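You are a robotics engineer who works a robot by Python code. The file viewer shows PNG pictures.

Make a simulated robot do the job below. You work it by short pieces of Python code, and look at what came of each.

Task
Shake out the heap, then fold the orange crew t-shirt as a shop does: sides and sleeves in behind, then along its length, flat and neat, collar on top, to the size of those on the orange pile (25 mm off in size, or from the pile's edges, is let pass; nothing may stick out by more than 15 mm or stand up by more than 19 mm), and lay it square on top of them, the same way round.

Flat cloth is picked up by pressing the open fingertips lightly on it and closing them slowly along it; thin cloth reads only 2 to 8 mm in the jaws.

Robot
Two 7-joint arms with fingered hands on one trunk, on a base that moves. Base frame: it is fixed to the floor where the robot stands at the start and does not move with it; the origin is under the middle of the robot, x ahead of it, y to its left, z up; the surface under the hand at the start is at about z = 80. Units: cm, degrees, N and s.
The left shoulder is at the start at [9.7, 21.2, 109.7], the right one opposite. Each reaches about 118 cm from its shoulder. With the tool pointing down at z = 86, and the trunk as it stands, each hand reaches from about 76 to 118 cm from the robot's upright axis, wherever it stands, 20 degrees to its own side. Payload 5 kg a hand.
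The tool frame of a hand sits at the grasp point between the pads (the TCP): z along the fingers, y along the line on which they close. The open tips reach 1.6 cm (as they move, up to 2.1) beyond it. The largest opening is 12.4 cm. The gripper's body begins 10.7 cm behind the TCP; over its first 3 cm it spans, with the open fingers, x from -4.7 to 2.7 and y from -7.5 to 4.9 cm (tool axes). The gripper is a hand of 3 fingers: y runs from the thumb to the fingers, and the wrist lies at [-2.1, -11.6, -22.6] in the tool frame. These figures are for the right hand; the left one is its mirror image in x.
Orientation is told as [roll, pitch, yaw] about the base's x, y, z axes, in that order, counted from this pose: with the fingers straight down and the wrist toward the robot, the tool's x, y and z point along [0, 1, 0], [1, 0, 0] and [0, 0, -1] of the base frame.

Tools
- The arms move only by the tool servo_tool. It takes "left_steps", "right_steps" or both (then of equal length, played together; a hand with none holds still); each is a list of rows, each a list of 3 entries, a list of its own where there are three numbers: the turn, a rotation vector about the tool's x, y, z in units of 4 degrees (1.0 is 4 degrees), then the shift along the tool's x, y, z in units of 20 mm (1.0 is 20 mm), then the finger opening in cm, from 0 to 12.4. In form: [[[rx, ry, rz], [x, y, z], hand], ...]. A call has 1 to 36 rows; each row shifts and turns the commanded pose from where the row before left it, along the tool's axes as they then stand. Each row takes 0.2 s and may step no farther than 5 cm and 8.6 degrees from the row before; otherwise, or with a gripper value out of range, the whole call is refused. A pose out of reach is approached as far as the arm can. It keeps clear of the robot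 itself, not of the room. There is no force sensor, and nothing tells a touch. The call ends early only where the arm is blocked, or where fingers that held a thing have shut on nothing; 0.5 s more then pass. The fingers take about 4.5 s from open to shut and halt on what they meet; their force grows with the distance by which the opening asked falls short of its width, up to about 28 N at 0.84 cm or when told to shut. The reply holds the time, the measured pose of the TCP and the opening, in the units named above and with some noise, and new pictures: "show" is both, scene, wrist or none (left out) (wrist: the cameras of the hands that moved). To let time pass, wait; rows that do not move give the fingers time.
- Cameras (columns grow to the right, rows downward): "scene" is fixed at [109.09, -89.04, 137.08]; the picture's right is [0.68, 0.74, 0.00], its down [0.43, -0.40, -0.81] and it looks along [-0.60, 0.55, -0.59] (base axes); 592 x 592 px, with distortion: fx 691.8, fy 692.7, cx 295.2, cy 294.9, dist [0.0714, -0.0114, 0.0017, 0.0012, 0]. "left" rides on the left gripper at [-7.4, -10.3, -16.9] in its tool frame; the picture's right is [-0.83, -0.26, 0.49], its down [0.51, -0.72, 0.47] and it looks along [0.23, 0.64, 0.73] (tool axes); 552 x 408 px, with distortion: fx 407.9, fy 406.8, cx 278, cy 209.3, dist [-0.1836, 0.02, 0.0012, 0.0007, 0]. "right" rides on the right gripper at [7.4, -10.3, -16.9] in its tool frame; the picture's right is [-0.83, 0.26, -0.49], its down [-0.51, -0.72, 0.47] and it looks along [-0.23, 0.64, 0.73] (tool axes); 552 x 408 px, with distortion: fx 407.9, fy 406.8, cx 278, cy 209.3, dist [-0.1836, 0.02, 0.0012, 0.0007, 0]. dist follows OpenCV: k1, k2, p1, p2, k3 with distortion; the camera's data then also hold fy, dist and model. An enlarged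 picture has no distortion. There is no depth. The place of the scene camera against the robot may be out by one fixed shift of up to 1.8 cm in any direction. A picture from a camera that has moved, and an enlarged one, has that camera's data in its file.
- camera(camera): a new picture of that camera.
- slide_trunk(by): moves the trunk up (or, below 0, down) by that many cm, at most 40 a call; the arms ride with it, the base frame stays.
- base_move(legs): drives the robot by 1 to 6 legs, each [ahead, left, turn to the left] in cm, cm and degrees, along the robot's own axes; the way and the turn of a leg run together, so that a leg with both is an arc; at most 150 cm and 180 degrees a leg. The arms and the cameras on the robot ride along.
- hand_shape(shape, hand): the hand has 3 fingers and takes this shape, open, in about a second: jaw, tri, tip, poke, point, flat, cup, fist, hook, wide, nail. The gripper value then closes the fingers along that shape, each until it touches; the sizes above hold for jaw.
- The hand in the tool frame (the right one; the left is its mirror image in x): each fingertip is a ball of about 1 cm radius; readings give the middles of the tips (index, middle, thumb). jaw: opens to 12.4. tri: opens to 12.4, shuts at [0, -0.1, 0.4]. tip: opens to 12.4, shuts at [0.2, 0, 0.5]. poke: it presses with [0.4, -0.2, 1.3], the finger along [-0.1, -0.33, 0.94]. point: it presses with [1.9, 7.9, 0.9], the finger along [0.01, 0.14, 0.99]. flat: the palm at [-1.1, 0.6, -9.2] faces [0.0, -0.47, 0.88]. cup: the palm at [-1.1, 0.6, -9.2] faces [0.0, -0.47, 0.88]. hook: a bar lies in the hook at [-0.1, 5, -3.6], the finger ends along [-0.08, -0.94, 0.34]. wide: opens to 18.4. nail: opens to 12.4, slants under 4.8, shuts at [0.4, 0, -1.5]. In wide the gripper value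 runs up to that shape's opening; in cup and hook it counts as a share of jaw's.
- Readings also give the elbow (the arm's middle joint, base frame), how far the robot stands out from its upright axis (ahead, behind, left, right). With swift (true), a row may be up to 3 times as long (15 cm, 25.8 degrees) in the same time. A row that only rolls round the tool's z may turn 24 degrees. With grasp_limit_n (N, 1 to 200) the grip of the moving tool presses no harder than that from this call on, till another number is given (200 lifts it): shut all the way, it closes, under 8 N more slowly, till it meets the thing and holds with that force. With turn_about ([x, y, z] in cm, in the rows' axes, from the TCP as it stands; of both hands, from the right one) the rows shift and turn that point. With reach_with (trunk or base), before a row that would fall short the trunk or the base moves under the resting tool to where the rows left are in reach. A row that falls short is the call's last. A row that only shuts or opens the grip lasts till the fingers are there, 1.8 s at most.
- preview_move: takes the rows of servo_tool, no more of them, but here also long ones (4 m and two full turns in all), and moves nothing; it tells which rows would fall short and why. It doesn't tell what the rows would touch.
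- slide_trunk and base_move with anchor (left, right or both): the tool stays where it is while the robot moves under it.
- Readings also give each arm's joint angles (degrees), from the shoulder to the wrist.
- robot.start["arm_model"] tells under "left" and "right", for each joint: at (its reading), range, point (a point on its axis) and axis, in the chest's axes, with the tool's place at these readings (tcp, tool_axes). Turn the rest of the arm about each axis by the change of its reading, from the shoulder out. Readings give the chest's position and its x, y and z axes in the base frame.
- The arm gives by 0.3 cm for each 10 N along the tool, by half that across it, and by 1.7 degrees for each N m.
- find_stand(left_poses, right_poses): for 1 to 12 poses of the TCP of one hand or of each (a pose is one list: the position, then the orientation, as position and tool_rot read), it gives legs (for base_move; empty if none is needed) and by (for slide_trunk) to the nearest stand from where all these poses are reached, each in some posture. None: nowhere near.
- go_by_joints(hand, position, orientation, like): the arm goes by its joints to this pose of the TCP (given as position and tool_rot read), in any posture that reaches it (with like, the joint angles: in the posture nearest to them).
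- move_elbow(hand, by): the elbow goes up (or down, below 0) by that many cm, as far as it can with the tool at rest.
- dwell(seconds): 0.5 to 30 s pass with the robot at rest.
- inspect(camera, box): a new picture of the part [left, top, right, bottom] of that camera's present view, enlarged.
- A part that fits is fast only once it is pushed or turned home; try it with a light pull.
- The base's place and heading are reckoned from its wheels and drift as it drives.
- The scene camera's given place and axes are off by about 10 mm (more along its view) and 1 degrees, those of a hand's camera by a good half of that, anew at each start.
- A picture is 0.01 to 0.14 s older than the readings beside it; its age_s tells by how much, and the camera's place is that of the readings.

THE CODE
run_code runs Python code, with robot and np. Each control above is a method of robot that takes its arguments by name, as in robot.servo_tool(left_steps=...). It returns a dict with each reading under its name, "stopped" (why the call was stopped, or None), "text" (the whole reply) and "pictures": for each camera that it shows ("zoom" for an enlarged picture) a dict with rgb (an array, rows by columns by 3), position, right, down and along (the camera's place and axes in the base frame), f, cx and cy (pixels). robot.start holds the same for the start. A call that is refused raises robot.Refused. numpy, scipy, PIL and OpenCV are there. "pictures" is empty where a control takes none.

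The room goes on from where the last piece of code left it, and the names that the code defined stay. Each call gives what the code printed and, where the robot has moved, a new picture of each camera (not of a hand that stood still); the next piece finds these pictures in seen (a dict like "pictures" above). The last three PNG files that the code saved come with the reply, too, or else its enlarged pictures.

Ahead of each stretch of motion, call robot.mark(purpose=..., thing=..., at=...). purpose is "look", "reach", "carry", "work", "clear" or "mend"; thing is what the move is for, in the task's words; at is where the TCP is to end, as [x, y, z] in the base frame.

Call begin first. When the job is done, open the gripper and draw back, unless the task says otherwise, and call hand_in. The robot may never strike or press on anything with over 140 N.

Request:
begin()

```text
The code runs in /workdir/runs/start0.
time: 0.0
left_position: [68.1, -12.95, 103.95]
left_tool_rot: [0.0, 0.1, 0.0]
left_finger_gap: 12.35
left_shape: jaw
left_fingertips: [[-0.89, 7.14, 0.41], [1.56, 7.08, 0.45], [-0.06, -7.2, 0.16]]
left_joint angles: [136.4, 18.3, -80.5, 109.3, -113.2, 98.6, -92.8]
left_elbow: [55.3, 32.93, 118.99]
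right_position: [50.23, -65.06, 107.12]
right_tool_rot: [-0.2, -0.1, -0.3]
right_finger_gap: 12.38
right_shape: jaw
right_fingertips: [[0.9, 7.07, 0.4], [-1.58, 7.23, 0.51], [-0.04, -7.17, 0.22]]
right_joint angles: [58.9, 139.6, -41.5, 111.6, -34.2, 34.2, 156.3]
right_elbow: [-1.6, -54.01, 142.91]
trunk travel left (down, up): [-28.7, 27.7]
robot x, y, heading: [-0.25, -0.32, -0.1]
stands out: [78.0, 30.0, 40.0, 74.0]
chest position: [8.06, 0.03, 110.91]
chest axes: [[0.813, 0.0001, -0.5822], [-0.0001, 1.0, 0.0], [0.5822, 0.0001, 0.813]]
at 0 s; pictures: scene, right, left
```

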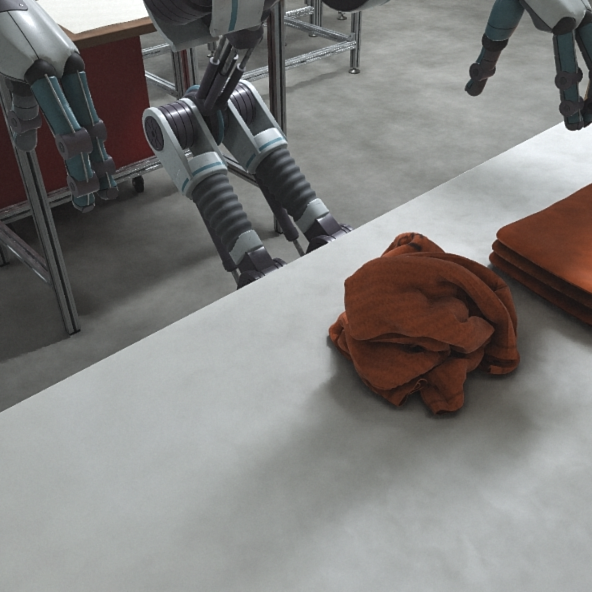

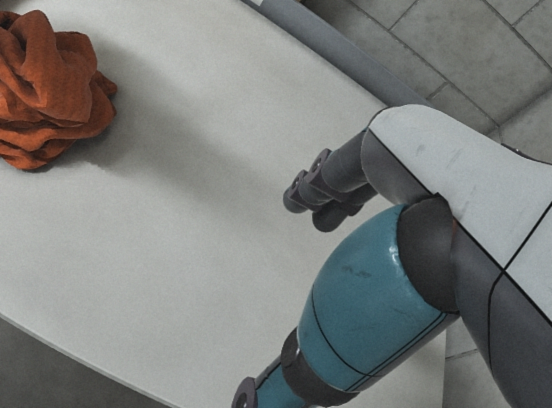

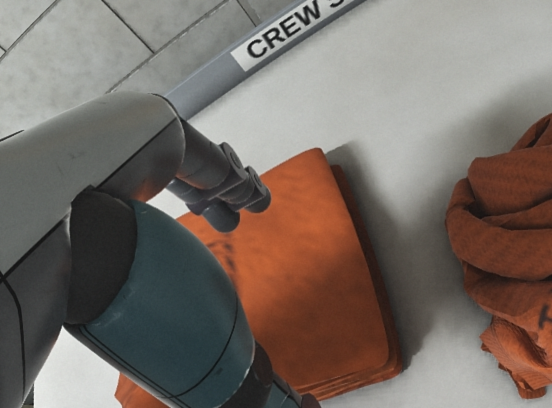

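```python
import json
s=robot.start
for k,v in s.items():
    if k not in('pictures','text'): print(k, v)
for k,p in s['pictures'].items():
    print(k,{a:b for a,b in p.items() if a!='rgb'})
print([m for m in dir(robot) if not m.startswith('_')])
```

```text
stopped None
time 0.0
left_position [68.1, -12.95, 103.95]
left_tool_rot [0.0, 0.1, 0.0]
left_finger_gap 12.35
left_shape jaw
left_fingertips [[-0.89, 7.14, 0.41], [1.56, 7.08, 0.45], [-0.06, -7.2, 0.16]]
left_joint angles [136.4, 18.3, -80.5, 109.3, -113.2, 98.6, -92.8]
left_elbow [55.3, 32.93, 118.99]
right_position [50.23, -65.06, 107.12]
right_tool_rot [-0.2, -0.1, -0.3]
right_finger_gap 12.38
right_shape jaw
right_fingertips [[0.9, 7.07, 0.4], [-1.58, 7.23, 0.51], [-0.04, -7.17, 0.22]]
right_joint angles [58.9, 139.6, -41.5, 111.6, -34.2, 34.2, 156.3]
right_elbow [-1.6, -54.01, 142.91]
trunk travel left (down, up) [-28.7, 27.7]
robot x, y, heading [-0.25, -0.32, -0.1]
stands out [78.0, 30.0, 40.0, 74.0]
chest position [8.06, 0.03, 110.91]
chest axes [[0.813, 0.0001, -0.5822], [-0.0001, 1.0, 0.0], [0.5822, 0.0001, 0.813]]
arm_model {'left': {'at': [136.41, 18.32, -80.48, 109.29, -113.25, 98.58, -92.84], 'range': [[-66.0, 170.0], [-23.0, 147.0], [-147.0, 147.0], [2.0, 144.0], [-164.0, 164.0], [-115.0, 115.0], [-172.0, 172.0]], 'point': [[2.0, 12.79, 0.0], [2.0, 21.17, 0.0], [11.39, 25.68, 9.87], [33.65, 32.84, 34.11], [34.18, 18.84, 38.15], [30.35, -10.81, 40.92], [35.59, -10.81, 39.27]], 'axis': [[0.0, -1.0, 0.0], [-0.7243, 0.0, 0.6895], [-0.6546, -0.3143, -0.6876], [0.7501, -0.157, -0.6424], [0.1276, 0.9875, -0.0923], [0.3001, 0.0503, 0.9526], [-0.9538, 0.0003, 0.3004]], 'slides': [False, False, False, False, False, False, False], 'tcp': [52.87, -12.96, 29.29], 'tool_axes': [[0.0001, 1.0, -0.0008], [0.8139, 0.0004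, 0.5809], [0.5809, -0.0007, -0.8139]]}, 'right': {'at': [58.88, 139.63, -41.53, 111.55, -34.23, 34.16, 156.25], 'range': [[-66.0, 170.0], [-23.0, 147.0], [-147.0, 147.0], [2.0, 144.0], [-164.0, 164.0], [-115.0, 115.0], [-172.0, 172.0]], 'point': [[2.0, -12.8, 0.0], [2.0, -21.17, 0.0], [-7.36, -30.47, 5.65], [-26.5, -53.97, 20.34], [-14.38, -60.08, 25.67], [13.89, -67.04, 33.03], [19.14, -67.08, 31.39]], 'axis': [[0.0, -1.0, 0.0], [-0.5168, 0.0, -0.8561], [-0.6523, -0.6477, 0.3938], [-0.0724, 0.5704, 0.8182], [0.9414, -0.2319, 0.245], [0.1255, 0.9148, 0.3838], [0.9548, -0.0063, -0.2972]], 'slides': [False, False, False, False, False, False, False], 'tcp': [36.47, -65.06, 21.47], 'tool_axes': [[0.0063, 1.0, -0.0007], [0.812, -0.0047, 0.5837], [0.5837, -0.0043, -0.812]]}}
scene {'position': array([109.09, -89.04, 137.08]), 'right': array([0.676 , 0.7369, 0.    ]), 'down': array([ 0.4336, -0.3978, -0.8085]), 'along': array([-0.5958,  0.5465, -0.5884]), 'f': 691.8, 'cx': 295.2, 'cy': 294.9, 'fy': 692.7, 'dist': array([ 0.0714, -0.0114,  0.0017,  0.0012,  0.    ]), 'model': 'radial', 'age_s': 0.03}
right {'position': array([ 39.9 , -57.51, 123.98]), 'right': array([ 0.2566, -0.8289,  0.4971]), 'down': array([-0.722 , -0.5064, -0.4716]), 'along': array([ 0.6426, -0.238 , -0.7284]), 'f': 407.9, 'cx': 278.0, 'cy': 209.3, 'fy': 406.8, 'dist': array([-0.1836,  0.02  ,  0.0012,  0.0007,  0.    ]), 'model': 'radial', 'age_s': 0.051}
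left {'position': array([ 57.78, -20.33, 120.85]), 'right': array([-0.2608, -0.8309, -0.4914]), 'down': array([-0.7221,  0.5058, -0.472 ]), 'along': array([ 0.6408,  0.2317, -0.7319]), 'f': 407.9, 'cx': 278.0, 'cy': 209.3, 'fy': 406.8, 'dist': array([-0.1836,  0.02  ,  0.0012,  0.0007,  0.    ]), 'model': 'radial', 'age_s': 0.055}
['Refused', 'start']
at 0 s; pictures: none, as the robot has not moved
```

```python
import cv2, numpy as np
from PIL import Image, ImageDraw
from scipy.spatial.transform import Rotation as Rot
def Kof(p):
    return np.array([[p['f'],0,p['cx']],[0,p.get('fy',p['f']),p['cy']],[0,0,1.]]), np.array(p.get('dist',np.zeros(5)),float)
def Rof(p): return np.array([p['right'],p['down'],p['along']],float)
def ray(p,uv):
    K,d=Kof(p)
    n=cv2.undistortPointsIter(np.array(uv,float).reshape(-1,1,2),K,d,None,None,(3,50,1e-9)).reshape(-1,2)
    r=np.c_[n,np.ones(len(n))]@Rof(p)
    return r/np.linalg.norm(r,axis=1)[:,None]
def onplane(p,uv,z=80.):
    r=ray(p,uv); o=np.array(p['position'])
    return o+r*((z-o[2])/r[:,2])[:,None]
def proj(p,X):
    X=np.array(X,float).reshape(-1,3)
    c=(X-np.array(p['position']))@Rof(p).T
    K,d=Kof(p)
    x=c[:,0]/c[:,2]; y=c[:,1]/c[:,2]; r2=x*x+y*y
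    rad=1+d[0]*r2+d[1]*r2*r2+d[4]*r2**3
    xd=x*rad+2*d[2]*x*y+d[3]*(r2+2*x*x); yd=y*rad+d[2]*(r2+2*y*y)+2*d[3]*x*y
    uv=np.c_[K[0,0]*xd+K[0,2],K[1,1]*yd+K[1,2]]
    uv[(c[:,2]<=0)|(r2>1.6)]=-1000
    return uv
def tri(ps,uvs):
    A=np.zeros((3,3));b=np.zeros(3);L=[]
    for p,uv in zip(ps,uvs):
        r=ray(p,uv)[0];o=np.array(p['position']);M=np.eye(3)-np.outer(r,r);A+=M;b+=M@o;L.append((M,o))
    X=np.linalg.solve(A,b)
    return X,[np.linalg.norm(M@(X-o)) for M,o in L]
def ortho(p,z=80.,xr=(20,110),yr=(-110,30),s=7,grid=10):
    # picture: up = +x, left = +y
    H=int((xr[1]-xr[0])*s);W=int((yr[1]-yr[0])*s)
    xs=xr[1]-(np.arange(H)+.5)/s; ys=yr[1]-(np.arange(W)+.5)/s
    X,Y=np.meshgrid(xs,ys,indexing='ij')
    uv=proj(p,np.c_[X.ravel(),Y.ravel(),np.full(X.size,z)]).astype(np.float32)
    im=cv2.remap(np.ascontiguousarray(p['rgb']),uv[:,0].reshape(H,W),uv[:,1].reshape(H,W),cv2.INTER_CUBIC)
    if grid:
        ov=im.copy()
        for x in range(int(np.ceil(xr[0]/grid))*grid,int(xr[1])+1,grid):
            r=int((xr[1]-x)*s); cv2.line(ov,(0,r),(W,r),(0,255,255),1)
        for y in range(int(np.ceil(yr[0]/grid))*grid,int(yr[1])+1,grid):
            c=int((yr[1]-y)*s); cv2.line(ov,(c,0),(c,H),(0,255,255),1)
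        im=cv2.addWeighted(im,.7,ov,.3,0)
        for x in range(int(np.ceil(xr[0]/grid))*grid,int(xr[1])+1,grid):
            r=int((xr[1]-x)*s); cv2.putText(im,str(x),(2,r-2),0,.4,(255,255,0),1)
        for y in range(int(np.ceil(yr[0]/grid))*grid,int(yr[1])+1,grid):
            c=int((yr[1]-y)*s); cv2.putText(im,str(y),(c+2,12),0,.4,(255,255,0),1)
    return im
def save(n,im): Image.fromarray(im).save(n)
P0=robot.start['pictures']
for k in P0: save(f'o_{k}.png',ortho(P0[k],xr=(10,120),yr=(-120,40),s=6))
```

```text
at 0 s; pictures: o_scene.png, o_right.png, o_left.png
```

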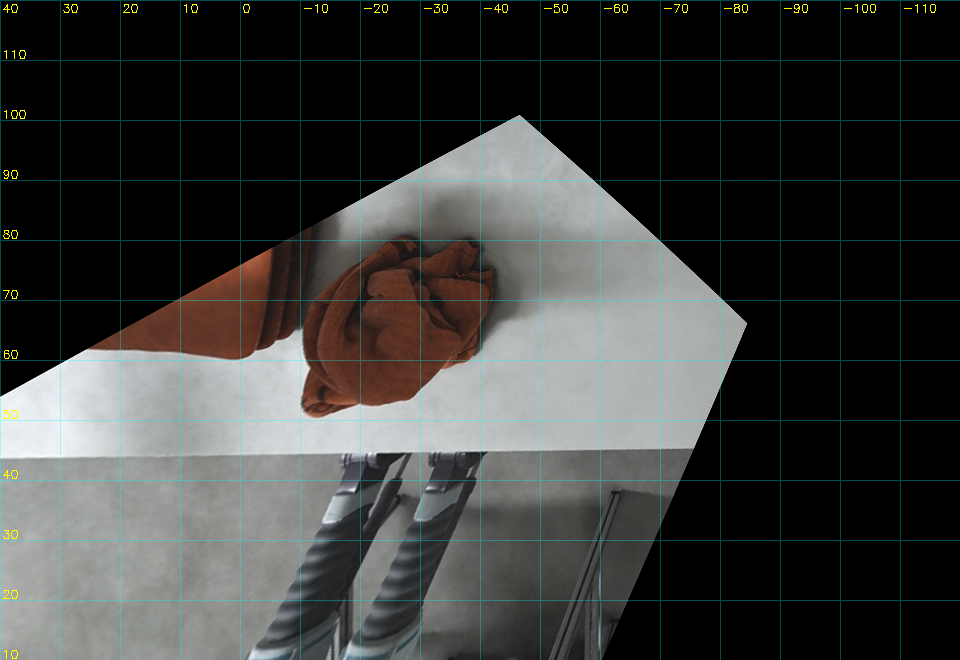

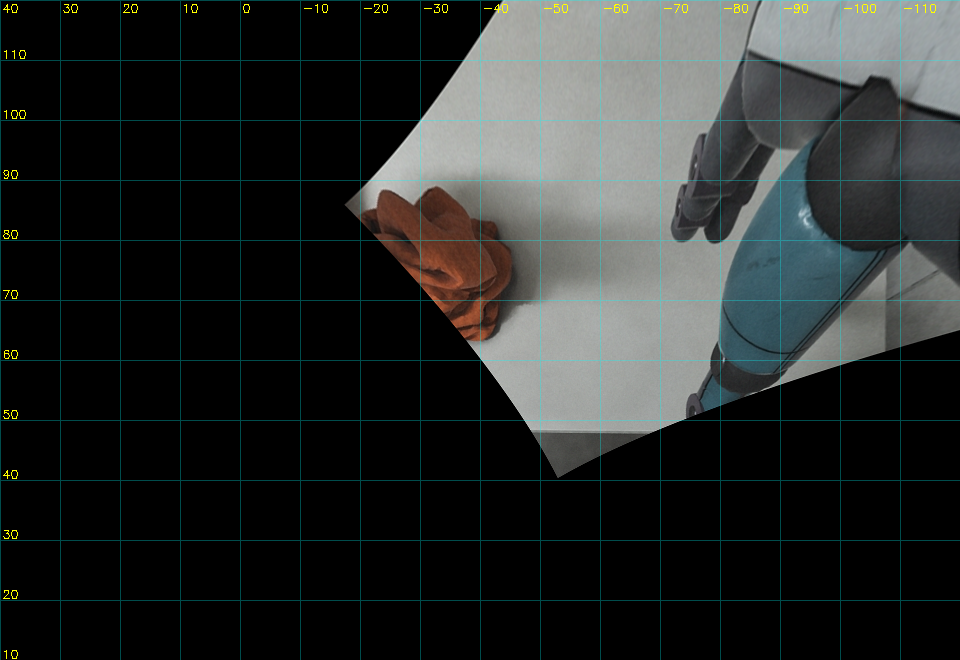

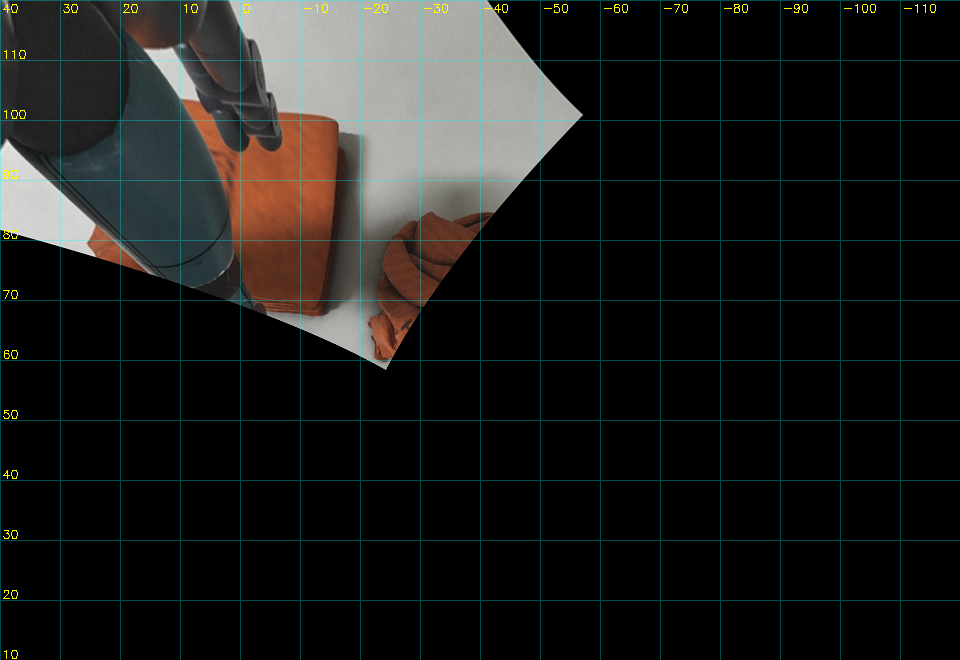

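```python
z1=robot.inspect(camera='scene',box=[310,210,540,440])
print({a:b for a,b in z1['pictures']['zoom'].items() if a!='rgb'}, z1['pictures']['zoom']['rgb'].shape)
save('a.png',z1['pictures']['zoom']['rgb'])
z2=robot.inspect(camera='left',box=[100,120,420,408])
save('b.png',z2['pictures']['zoom']['rgb'])
save('c.png',np.vstack([ortho(P0[k],xr=(40,150),yr=(-140,80),s=4) for k in ('left','right')]))
```

```text
{'position': array([109.09, -89.04, 137.08]), 'right': array([0.676 , 0.7369, 0.    ]), 'down': array([ 0.4336, -0.3978, -0.8085]), 'along': array([-0.5958,  0.5465, -0.5884]), 'f': 1788.4, 'cx': -36.3, 'cy': 218.9, 'age_s': 0.03} (592, 592, 3)
at 0 s; pictures: a.png, b.png, c.png
```

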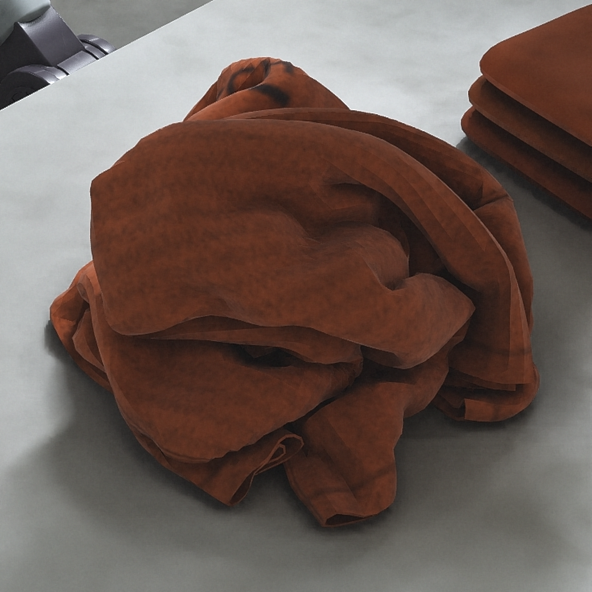

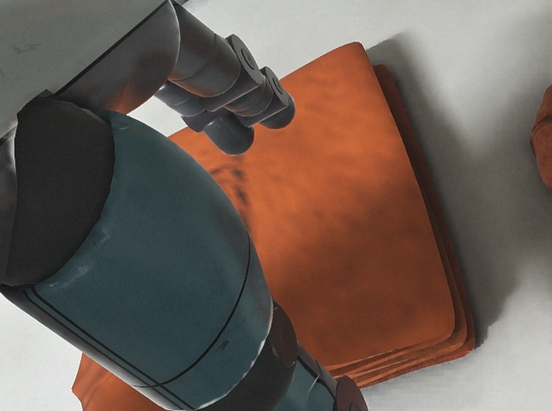

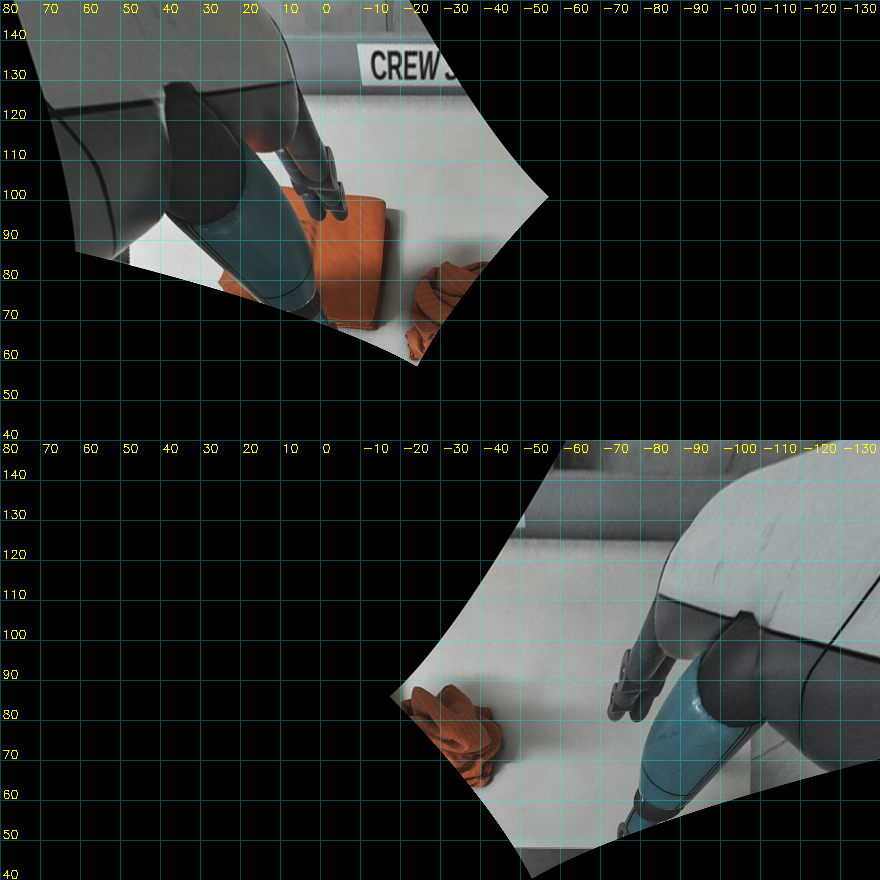

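```python
from scipy.optimize import least_squares
AM=robot.start['arm_model']
R0=np.array([[0,1,0],[1,0,0],[0,0,-1.]]).T
def Rrpy(rpy): return Rot.from_euler('xyz',rpy,degrees=True).as_matrix()@R0
def rpyR(R): return Rot.from_matrix(R@R0.T).as_euler('xyz',degrees=True)
def rod(a,t):
    K=np.array([[0,-a[2],a[1]],[a[2],0,-a[0]],[-a[1],a[0],0]]);return np.eye(3)+np.sin(t)*K+(1-np.cos(t))*K@K
AMn={h:{k:np.array(v,float) for k,v in AM[h].items()} for h in AM}
def fk(h,q,chest):
    m=AMn[h];R=np.eye(3);t=np.zeros(3);pts=[];axs=[]
    for i in range(7):
        a=m['axis'][i]/np.linalg.norm(m['axis'][i]);p=m['point'][i]
        pts.append(R@p+t);axs.append(R@a)
        Ri=rod(a,np.radians(q[i]-m['at'][i]))
        t=t+R@(p-Ri@p);R=R@Ri
    cp,cR=chest
    return cp+cR@(R@m['tcp']+t), cR@R@m['tool_axes'].T, np.array(pts)@cR.T+cp, np.array(axs)@cR.T
def chest_of(r): return np.array(r['chest position']),np.array(r['chest axes']).T
CH=chest_of(robot.start)
for h in('left','right'):
    p,R,pts,_=fk(h,robot.start[h+'_joint angles'],CH);print(p,rpyR(R));print(pts.round(1))
def ik(h,p,R,q0,chest,it=60):
    rg=AMn[h]['range'];q=np.array(q0,float);mid=rg.mean(1);half=(rg[:,1]-rg[:,0])/2
    for k in range(it):
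        pp,RR,pts,axs=fk(h,q,chest)
        e=np.r_[p-pp,30*Rot.from_matrix(R@RR.T).as_rotvec()]
        if np.linalg.norm(e)<.05:break
        J=np.r_[np.cross(axs,pp-pts).T,30*axs.T]
        w=np.ones(7)
        for _ in range(2):
            dq=w*(J*w).T.dot(np.linalg.solve((J*w)@(J*w).T+4*np.eye(6),e))
            lim=((q<=rg[:,0]+2.01)&(dq<0))|((q>=rg[:,1]-2.01)&(dq>0))
            if not lim.any():break
            w[lim]=0
        dq=np.degrees(dq);dq*=min(1,20/max(1e-9,abs(dq).max()))
        q=np.clip(q+dq,rg[:,0]+2,rg[:,1]-2)
    return q,np.linalg.norm(e),pts
import time;t=time.time()
print(ik('left',np.array([70,-30,82.]),Rrpy([0,0,0]),robot.start['left_joint angles'],CH)[:2],time.time()-t)
print(robot.find_stand(left_poses=[[60,-20,81,0,0,0]]))
print(robot.find_stand(right_poses=[[60,-80,81,0,0,0]]))
```

```text
[ 68.06027077 -12.93225485 103.90045779] [-0.0217276   0.15567937  0.04019001]
[[  9.7  12.8 109.7]
 [  9.7  21.2 109.7]
 [ 23.1  25.7 112.3]
 [ 55.3  32.9 119. ]
 [ 58.1  18.9 122. ]
 [ 56.5 -10.8 126.5]
 [ 59.8 -10.8 122.1]]
[ 50.22227275 -64.93566165 107.11267105] [-0.13528576 -0.08485103 -0.23533377]
[[  9.7 -12.8 109.7]
 [  9.7 -21.1 109.7]
 [  5.4 -30.4 119.8]
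 [ -1.6 -54.  142.9]
 [ 11.3 -60.  140.1]
 [ 38.6 -67.  129.7]
 [ 41.9 -67.  125.3]]
(array([ 123.88027184,   -1.59208767,  -94.46203127,   91.57442584,
       -128.80091929,   88.49957114,  -84.73534706]), np.float64(0.005360200887691837)) 0.0018627643585205078
{'stopped': None, 'text': 'legs: []\nby: 0.0', 'legs': [], 'by': 0.0, 'pictures': {}}
{'stopped': None, 'text': 'legs: []\nby: 0.0', 'legs': [], 'by': 0.0, 'pictures': {}}
at 0 s; pictures: scene
```

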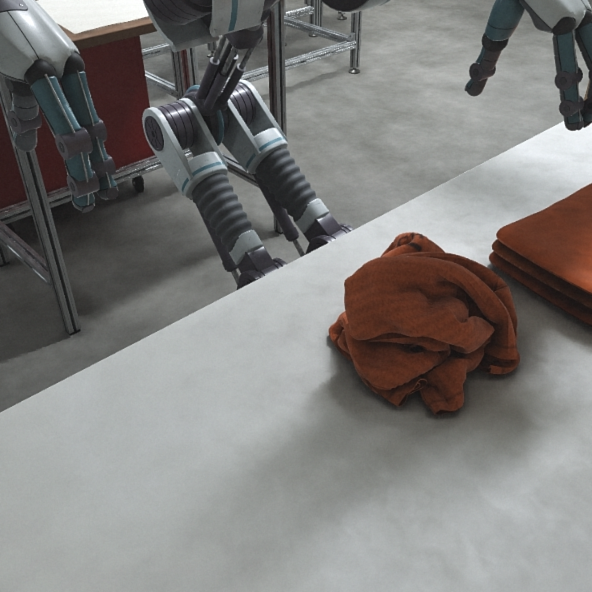

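```python
rng=np.random.default_rng(0)
def best_ik(h,p,R,chest,n=12,seeds=()):
    rg=AMn[h]['range'];best=None
    for k in range(n+len(seeds)):
        q0=seeds[k] if k<len(seeds) else rg[:,0]+rng.random(7)*(rg[:,1]-rg[:,0])
        q,e,pts=ik(h,np.array(p,float),R,q0,chest,it=40)
        if e<.2 and pts[3,2]>92:
            m=np.min(np.minimum(q-rg[:,0],rg[:,1]-q))
            if best is None or m>best[0]:best=(m,q,pts)
    return best
for yaw in (0,45,90,-45,-90):
    print('right yaw',yaw,'  y:',list(range(40,-81,-15)))
    for x in (120,110,100,90,80,70,60,50):
        row=''
        for y in range(40,-81,-15):
            b=best_ik('right',[x,y,81],Rrpy([0,0,yaw]),CH,n=6,seeds=[robot.start['right_joint angles']])
            row+='%4s'%('.' if b is None else int(b[0]))
        print(x,row)
```

```text
right yaw 0   y: [40, 25, 10, -5, -20, -35, -50, -65, -80]
120    .   .   .   .   .   .   .   .   .
110    .   .   .  27   .  30   .   .   .
100    .   9   3  26   2  48   8   6   .
90    .  19  30  31   .   2  53  13  14
80    2   2   .   2  34  34  47  22  29
70    7   .  24  22  19  22   3  48  55
60    7   2  18   8   5   2  20  22  42
50    4  20   3   .   .   .  10  19  32
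right yaw 45   y: [40, 25, 10, -5, -20, -35, -50, -65, -80]
120    .   .   .   .   .   .   .   .   .
110    .   .   .   .   .   .   .   .   .
100    .   6  29  40   9   8  10   .   .
90    4   9  43  52  45  47  24  24   .
80    .  27  21  43   4  26  27  35   .
70    9   .   .  27   3  30  40  43  25
60   18   .  19   2  13  20  33  49  41
50    2   .   .   .   .   8  22  37  46
right yaw 90   y: [40, 25, 10, -5, -20, -35, -50, -65, -80]
120    .   .   .   .   .   .   .   .   .
110    .   .   .   .   .   .   .   .   .
100    .   .   .   .   .   .   .   .   .
90    .  17   .   .  24  28  16   .   .
80    .   .   .  48  15  20  25  11   .
70   15  12  45   8  15  22  28  17   .
60    .  31  30   6  21  33  27  33  14
50    2   3  16  10  12  20  34  32  21
right yaw -45   y: [40, 25, 10, -5, -20, -35, -50, -65, -80]
120    .   .   .   .   .   .   .   .   .
110    .   .   .   .  21  25   .   .   .
100    .   .   3  26   .   3   2  37   .
90    .   6  25   2   2   2   2  15  42
80    .   8   4   .  24  28  28  19  29
70    .   .   .   8   5   2  29  19  21
60    .  10   .  16   2   8  15  28  47
50    .   .  10   4   .   .   3  18  31
right yaw -90   y: [40, 25, 10, -5, -20, -35, -50, -65, -80]
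120    .   .   .   .   .   .   .   .   .
110    .   .   .   .   .   .   .   .   .
100    .   .   .   .   7  13  24   .   .
90    .   .   7  14   2  18   2  31  21
80    .   .  10   2  12  18   2  17  30
70    .   .  14  17   3   5  12  14  28
60    .   .   3   .   2  11   3  16  36
50    .   5   2   4   7   4   2   2  33
at 0 s; pictures: none, as the robot has not moved
```

```python
def enh(im,g=.6,k=1.0):
    return (255*np.clip(k*im/255.,0,1)**g).astype(np.uint8)
def zoom(cam,box):
    return robot.inspect(camera=cam,box=[int(b) for b in box])['pictures']['zoom']
a=zoom('scene',[375,325,475,425]);b=zoom('scene',[440,290,540,390]);c=zoom('scene',[320,280,420,380]);d=zoom('scene',[370,215,470,315])
save('a.png',enh(np.vstack([np.hstack([a['rgb'],b['rgb']]),np.hstack([c['rgb'],d['rgb']])]),.7,1.5))
e=zoom('right',[0,0,180,180]);f=zoom('left',[412,100,552,260]);g=zoom('left',[412,248,552,408])
print(e['rgb'].shape,f['rgb'].shape)
save('b.png',enh(e['rgb'],.8,1.2));save('c.png',enh(np.hstack([f['rgb'],g['rgb']]),.8,1.2))
```

```text
(411, 552, 3) (411, 552, 3)
at 0 s; pictures: a.png, b.png, c.png
```

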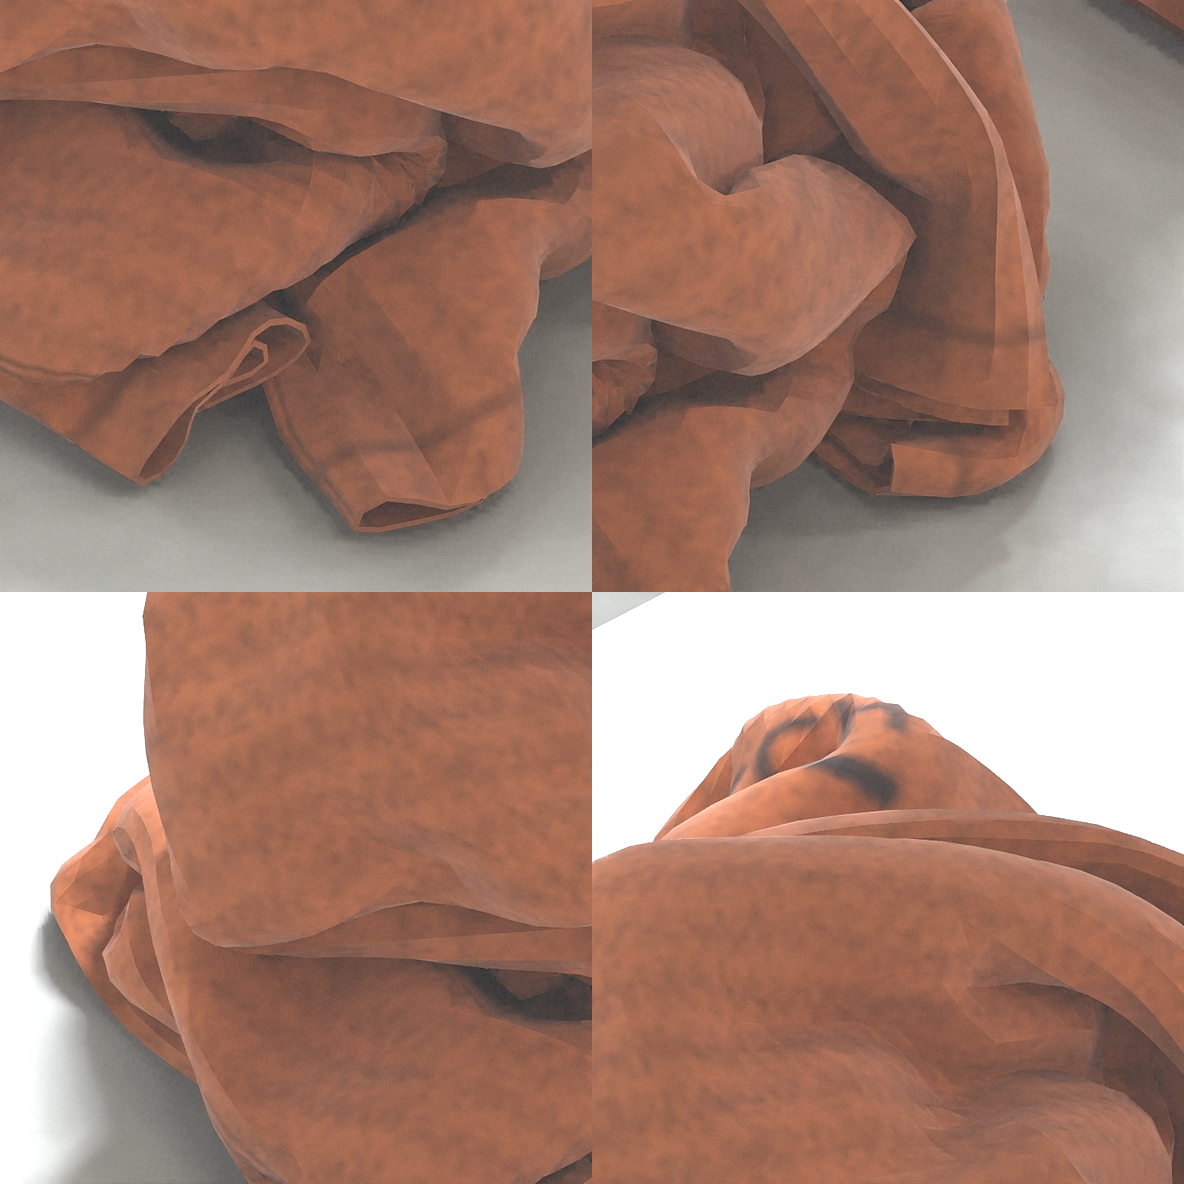

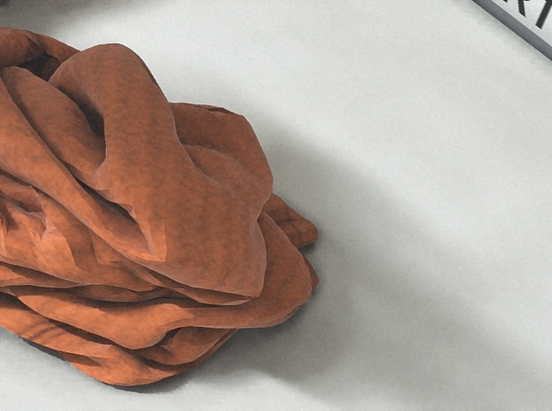

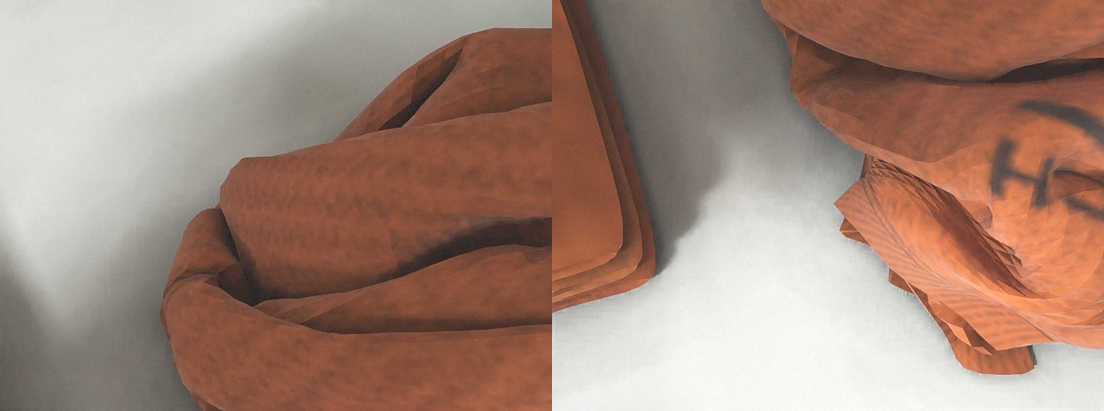

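```python
def tips(r,h):
    R=Rrpy(r[h+'_tool_rot']);return np.array(r[h+'_position'])+np.array(r[h+'_fingertips'])@R.T
ims=[]
for h,box in(('left',[450,20,592,162]),('right',[0,100,142,242])):
    z=zoom('scene',box);im=enh(z['rgb'],.6).copy()
    for X in tips(robot.start,h):
        u=proj(z,X)[0];d=np.linalg.norm(X-z['position']);print(h,X.round(1),u.round(0))
        cv2.circle(im,tuple(int(a) for a in u),int(z['f']/d),(255,0,0),1)
    ims.append(im)
save('a.png',np.hstack(ims))
print(onplane(P0['scene'],[[435,414],[463,407],[399,408],[418,380],[500,375],[520,360]],80.5).round(1))
```

```text
left [ 75.2 -13.8 103.5] [530. 515.]
left [ 75.2 -11.4 103.5] [573. 491.]
left [ 60.9 -13.  103.8] [119. 357.]
right [ 57.3 -64.2 106.7] [450. 449.]
right [ 57.5 -66.7 106.6] [350. 494.]
right [ 43.1 -65.1 106.9] [113. 243.]
[[ 79.  -40.2  80.5]
 [ 80.5 -37.   80.5]
 [ 75.7 -42.5  80.5]
 [ 74.2 -37.3  80.5]
 [ 80.2 -29.4  80.5]
 [ 80.3 -25.4  80.5]]
at 0 s; pictures: a.png
```

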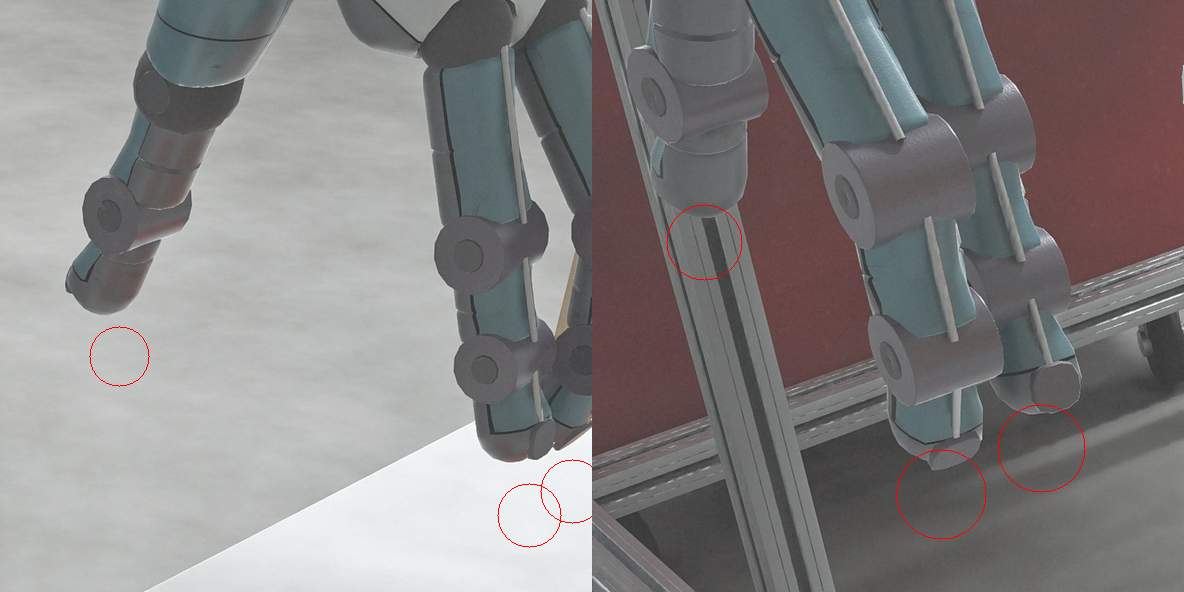

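```python
SC0={k:v for k,v in P0['scene'].items() if k!='rgb'}
CAL=[]  # (unit ray in the nominal camera axes, X, weight)
def addcal(z,uv,X,w=1.):
    r=ray(z,uv)[0]; c=Rof(z)@r
    CAL.append((c/c[2],np.array(X,float),w))
zl=zoom('scene',[450,20,592,162]);zr=zoom('scene',[0,100,142,242])
tl=tips(robot.start,'left');tr=tips(robot.start,'right')
addcal(zl,(108,283),tl[2]);addcal(zl,(510,428),tl[0]);addcal(zr,(110,178),tr[2]);addcal(zr,(342,422),tr[1]);addcal(zr,(442,371),tr[0])
SCX=np.zeros(6)
def fitcal():
    global SCX
    def res(x):
        R=Rof(SC0)@Rot.from_rotvec(np.radians(x[3:])).as_matrix().T;o=SC0['position']+x[:3];e=[]
        for c,X,w in CAL:
            v=R@(X-o);e+=list(w*(v[:2]-c[:2]*v[2])/.3)
        return np.r_[e,x[:3]/1.4,x[3:]/.8]
    s=least_squares(res,SCX);SCX=s.x;print('cal',s.x.round(2),'res cm',(s.fun[:-6]*.3).round(2))
def sc(p):
    q=dict(p);M=Rot.from_rotvec(np.radians(SCX[3:])).as_matrix()
    for k in('right','down','along'):q[k]=M@np.array(p[k])
    q['position']=np.array(p['position'])+SCX[:3];return q
fitcal()
print(onplane(sc(P0['scene']),[[435,414],[463,407],[399,408],[418,380],[500,375],[520,360],[0,411],[560,123]],80.3).round(1))

ST=dict(robot.start)
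CMD={h:[np.array(ST[h+'_position']),Rrpy(ST[h+'_tool_rot']),12.4] for h in('left','right')}
from scipy.interpolate import PchipInterpolator
from scipy.spatial.transform import Slerp
def W(p=None,r=None,g=None): return (p,r,g)
def fill(h,wps):
    p,R,g=CMD[h];out=[(p,R,g)]
    for w in wps:
        w=tuple(w)+(None,)*(3-len(w))
        if w[0] is not None:p=np.array(w[0],float)
        if w[1] is not None:R=np.array(w[1],float) if np.ndim(w[1])==2 else Rrpy(w[1])
        if w[2] is not None:g=w[2]
        out.append((p,R,g))
    return out
def plan(left=None,right=None,v=4.,w=7.,smooth=True,ease=True,n=None):
    K={h:fill(h,x) for h,x in(('left',left),('right',right)) if x}
    m=max(len(k) for k in K.values())
    for k in K.values():
        while len(k)<m:k.append(k[-1])
    seg=[max(max(np.linalg.norm(k[i+1][0]-k[i][0])/v,np.degrees(Rot.from_matrix(k[i+1][1]@k[i][1].T).magnitude())/w,abs(k[i+1][2]-k[i][2])/1.5,.05) for k in K.values()) for i in range(m-1)]
    T=np.r_[0,np.cumsum(seg)]
    N=n or max(1,int(np.ceil(T[-1])))
    while True:
        u=np.arange(N+1)/N
        if ease and N>3:
            sp=np.ones(N);sp[0]=.6;sp[-1]=.45;u=np.r_[0,np.cumsum(sp)]/sp.sum()
        t=np.clip(u*T[-1],0,T[-1]);out={};ok=True
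        for h,k in K.items():
            Pp=np.array([a[0] for a in k])
            P=PchipInterpolator(T,Pp)(t) if smooth and m>2 else np.array([np.interp(t,T,Pp[:,j]) for j in range(3)]).T
            Rs=Slerp(T,Rot.from_matrix([a[1] for a in k]))(t).as_matrix();G=np.interp(t,T,[a[2] for a in k])
            out[h]=list(zip(P,Rs,G))
            if n is None and (np.linalg.norm(np.diff(P,axis=0),axis=1).max()>min(v*1.15,4.9 if v<5 else 14.5) or max(np.degrees(Rot.from_matrix(Rs[i+1]@Rs[i].T).magnitude()) for i in range(N))>min(w*1.15,8.4 if w<8.6 else 25)):ok=False
        if ok:return out
        N+=1
def rows(tr):
    o=[]
    for (p0,Ra,_),(p1,Rb,g) in zip(tr[:-1],tr[1:]):
        o.append([[float(a) for a in np.degrees(Rot.from_matrix(Ra.T@Rb).as_rotvec())/4],[float(a) for a in Ra.T@(p1-p0)/2],float(np.clip(g,0,18.4))])
    return o
def prev(pl,**kw):
    N=len(next(iter(pl.values())))-1;idx=np.unique(np.round(np.linspace(0,N,min(N,36)+1)).astype(int))
    r=robot.preview_move(**{h+'_steps':rows([t[i] for i in idx]) for h,t in pl.items()},**kw);print('rows',N,'|',r['text']);return r
def rep(r):
    print('t',r['time'],'stopped',r['stopped'],'base',r.get('robot x, y, heading'),'chest',r.get('chest position'))
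    for h in('left','right'):
        if h+'_position' in r:print(' ',h,r[h+'_position'],r[h+'_tool_rot'],'gap',r[h+'_finger_gap'],'q',r[h+'_joint angles'],'elb',r[h+'_elbow'])
def sync(r,hs=('left','right')):
    for h in hs:CMD[h][0]=np.array(r[h+'_position']);CMD[h][1]=Rrpy(r[h+'_tool_rot'])
def run(pl,show='none',quiet=False,**kw):
    global ST
    N=len(next(iter(pl.values())))-1;i=0
    while i<N:
        j=min(N,i+36)
        r=robot.servo_tool(**{h+'_steps':rows(t[i:j+1]) for h,t in pl.items()},show=show if j==N else 'none',**kw);ST=r
        bad=False
        for h,t in pl.items():
            CMD[h]=list(t[j]);e=np.linalg.norm(np.array(r[h+'_position'])-t[j][0]);a=np.degrees(Rot.from_matrix(Rrpy(r[h+'_tool_rot'])@t[j][1].T).magnitude())
            if e>1 or a>4 or r['stopped']:
                print('OFF',h,round(e,2),round(a,1));sync(r,[h]);bad=True
        if bad:print(r['text'][:700]);break
        i=j
    if not quiet:rep(r)
    return r
def campose(h,p,R):
    sx=1 if h=='right' else -1
    b={k:v for k,v in P0[h].items() if k!='rgb'};Rs=Rrpy(robot.start[h+'_tool_rot']);ps=np.array(robot.start[h+'_position'])
    for k in('right','down','along'):b[k]=R@Rs.T@b[k]
    b['position']=np.array(p)+R@Rs.T@(b['position']-ps);return b
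pile=[[67,-14,85],[97,-14,85],[97,23,85],[67,23,85]]
for h,p,r in(('left',[66,22,118],[0,5,0]),('left',[70,20,120],[0,5,15]),('left',[74,22,120],[0,5,-20]),('right',[70,-38,112],[0,0,45]),('right',[72,-38,108],[0,0,60])):
    print(h,p,r,proj(campose(h,p,Rrpy(r)),pile+[[79,-40,80],[70,-30,85]]).round(0).tolist())
```

```text
cal [ 1.   -0.55 -0.66 -0.77 -0.11 -0.25] res cm [-0.08 -0.02  0.12  0.13 -0.09 -0.02  0.04 -0.08  0.02  0.04]
[[ 81.  -42.4  80.3]
 [ 82.4 -39.3  80.3]
 [ 77.7 -44.6  80.3]
 [ 76.3 -39.6  80.3]
 [ 82.2 -32.   80.3]
 [ 82.3 -28.1  80.3]
 [ 47.7 -76.9  80.3]
 [ 48.6  38.2  80.3]]
left [66, 22, 118] [0, 5, 0] [[650.0, 200.0], [510.0, 53.0], [308.0, 176.0], [392.0, 354.0], [-1000.0, -1000.0], [-1000.0, -1000.0]]
left [70, 20, 120] [0, 5, 15] [[-1000.0, -1000.0], [590.0, 105.0], [350.0, 184.0], [387.0, 388.0], [-1000.0, -1000.0], [-1000.0, -1000.0]]
left [74, 22, 120] [0, 5, -20] [[625.0, 178.0], [448.0, 82.0], [292.0, 254.0], [442.0, 407.0], [618.0, 46.0], [649.0, 89.0]]
right [70, -38, 112] [0, 0, 45] [[68.0, 181.0], [268.0, 160.0], [194.0, 5.0], [34.0, -8.0], [218.0, 368.0], [131.0, 302.0]]
right [72, -38, 108] [0, 0, 60] [[109.0, 155.0], [317.0, 184.0], [273.0, 26.0], [121.0, -20.0], [216.0, 386.0], [139.0, 288.0]]
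at 0 s; pictures: 016_zoom.png, 017_zoom.png
```

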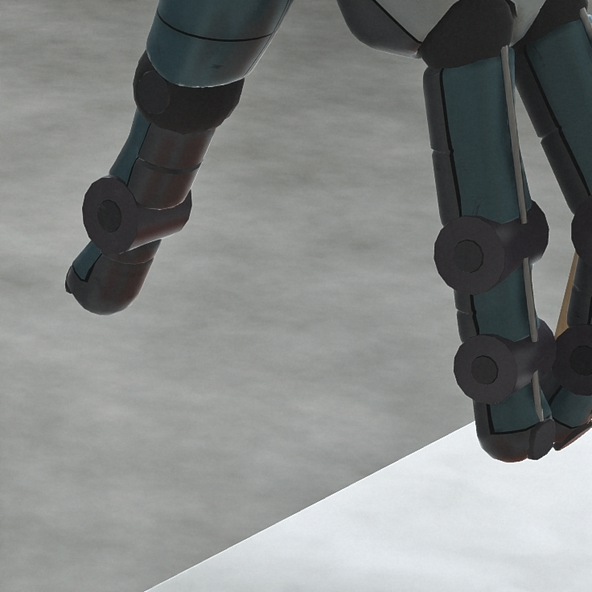

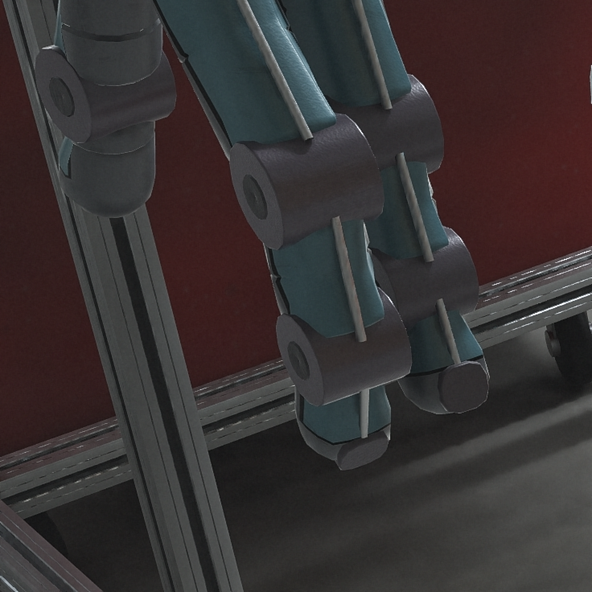

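```python
pile=np.array([[67,-14,84],[97,-14,84],[97,23,84],[67,23,84]])
res=[]
for x in range(55,90,5):
  for y in range(0,36,5):
    for z in (112,118,124):
      for pit in(-10,0,10,20):
        for yaw in(-40,-20,0,20):
          u=proj(campose('left',[x,y,z],Rrpy([0,pit,yaw])),pile)
          if (u[:,0]>290).all() and (u[:,0]<535).all() and (u[:,1]>15).all() and (u[:,1]<392).all():
              res.append((np.linalg.norm(np.array([x,y,z])-CMD['left'][0])+.2*abs(yaw)+.2*abs(pit),x,y,z,pit,yaw))
print(sorted(res)[:8])
res=[]
for x in range(70,90,4):
  for y in range(-56,-38,4):
    for z in (100,106,112):
      for pit in(-10,0,10):
        for yaw in(20,35,50,65):
          u=proj(campose('right',[x,y,z],Rrpy([0,pit,yaw])),np.r_[pile,[[81,-42,80],[82,-30,82]]])
          if (u[:,0]>10).all() and (u[:,0]<265).all() and (u[:,1]>10).all() and (u[:,1]<392).all():
              res.append((np.linalg.norm(np.array([x,y,z])-[80,-42,95]),x,y,z,pit,yaw))
print(sorted(res)[:8])
```

```text
[(np.float64(62.60052281109001), 60, 35, 124, -10, -40)]
[(np.float64(18.138357147217054), 74, -44, 112, -10, 50), (np.float64(18.138357147217054), 78, -48, 112, -10, 65), (np.float64(18.138357147217054), 82, -48, 112, -10, 65), (np.float64(19.0), 74, -48, 112, -10, 50), (np.float64(19.82422760159901), 70, -44, 112, -10, 50), (np.float64(19.82422760159901), 78, -52, 112, -10, 65), (np.float64(20.615528128088304), 70, -48, 112, -10, 50), (np.float64(20.615528128088304), 74, -52, 112, -10, 65)]
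at 0 s; pictures: none, as the robot has not moved
```

```python
pl=plan(left=[W([64,22,118],[0,-5,-20])],right=[W([75,-46,112],[0,-10,52],9)])
prev(pl)
robot.mark(purpose='reach',thing='hem corner of the orange t-shirt in the heap',at=[75,-46,112])
r=run(pl,show='both')
P1=r['pictures']
save('a.png',np.vstack([ortho(P1[k],z=84,xr=(55,110),yr=(-50,35),s=9) for k in('left','right')]))
```

```text
rows 10 | every row is in reach
left fingertips at the last pose, as now bent (base frame): [[70.3, 18.7, 118.2], [71.2, 21.1, 118.1], [57.3, 24.5, 117.1]]
right fingertips at the last pose, as now bent (base frame): [[78.6, -39.9, 112.8], [80.7, -41.3, 112.8], [70.6, -51.5, 110.6]]
t 2.5 stopped None base [-0.24, -0.32, -0.1] chest [8.08, 0.0, 110.83]
  left [63.96, 22.04, 117.96] [-0.1, -5.0, -20.0] gap 12.38 q [138.0, 62.4, -62.7, 120.1, -92.0, 87.3, -140.7] elb [33.82, 62.09, 116.61]
  right [74.98, -45.94, 112.03] [0.0, -10.0, 52.0] gap 8.71 q [13.1, 122.3, 19.6, 85.1, -21.1, 56.9, 121.1] elb [23.01, -61.0, 132.9]
at 2 s; pictures: scene, right, left, a.png
```

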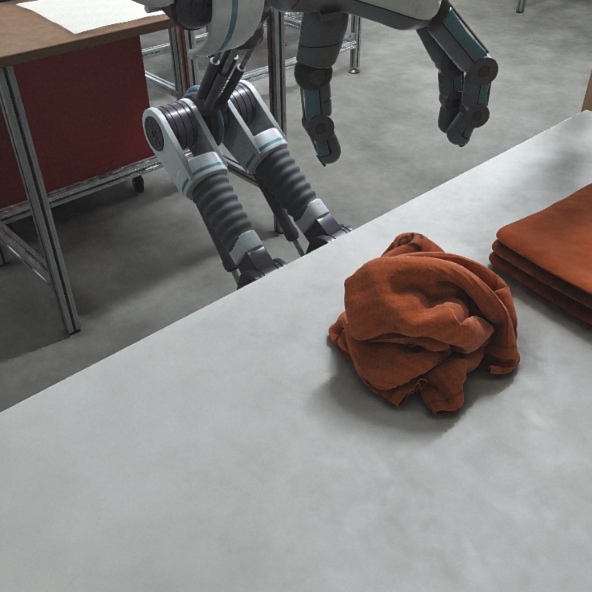

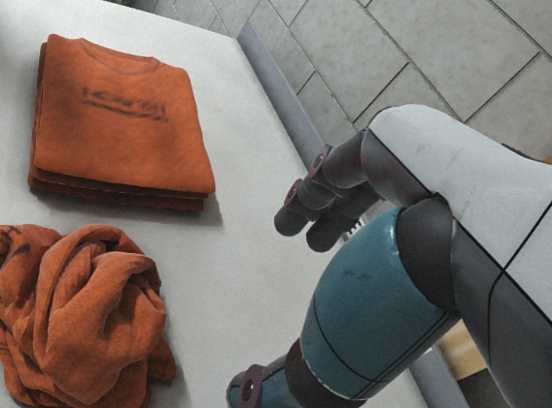

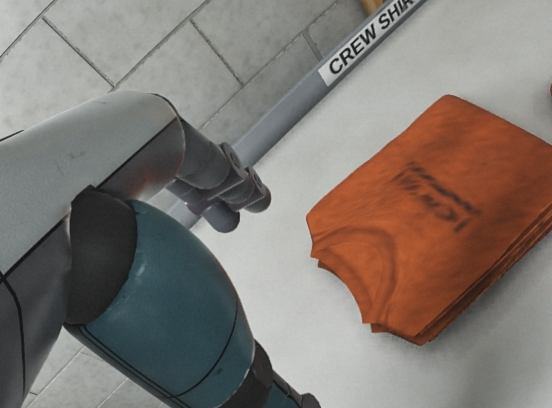

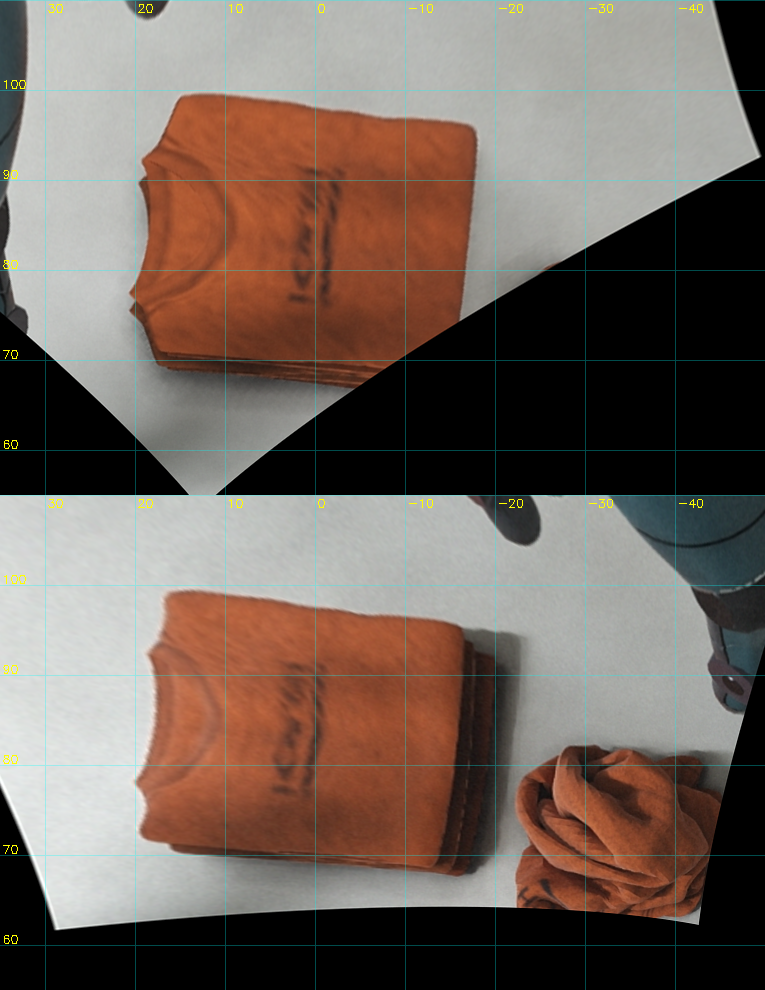

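```python
ZPr=zoom('right',[0,20,260,230]);ZPl=zoom('left',[270,80,552,360]);ZH=zoom('right',[0,210,240,408])
save('a.png',np.hstack([enh(ZPr['rgb'],.8),enh(ZPl['rgb'],.8)]));save('b.png',cv2.resize(enh(ZH['rgb'],.8,1.2),None,fx=1.6,fy=1.6,interpolation=cv2.INTER_CUBIC))
# height of the top by matching the print in both views
def ncc(a,b):
    a=a-cv2.GaussianBlur(a,(0,0),12);b=b-cv2.GaussianBlur(b,(0,0),12);return a,b
for z in (83.5,84,84.5,85,85.5,86):
    A=ortho(P1['left'],z,(73,95),(-8,8),10,0)[...,0].astype(np.float32);B=ortho(P1['right'],z,(73,95),(-8,8),10,0)[...,0].astype(np.float32)
    A,B=ncc(A,B);m=cv2.matchTemplate(A,B[25:-25,25:-25],cv2.TM_CCOEFF_NORMED);i=np.unravel_index(m.argmax(),m.shape);print(z,(np.array(i)-25)/10,m.max().round(2))
zs=zoom('scene',[290,40,510,200]);im=enh(zs['rgb'],.6).copy()
for X in tips(ST,'right'):
    u=proj(sc(zs),X)[0];cv2.circle(im,tuple(int(a) for a in u),int(zs['f']/np.linalg.norm(X-zs['position'])),(255,0,0),1)
save('c.png',im)
```

```text
83.5 [0.1 2.5] 0.73
84 [0.2 1.7] 0.73
84.5 [0.2 0.9] 0.73
85 [0.3 0. ] 0.73
85.5 [ 0.3 -0.8] 0.73
86 [ 0.4 -1.6] 0.73
at 2 s; pictures: a.png, b.png, c.png
```

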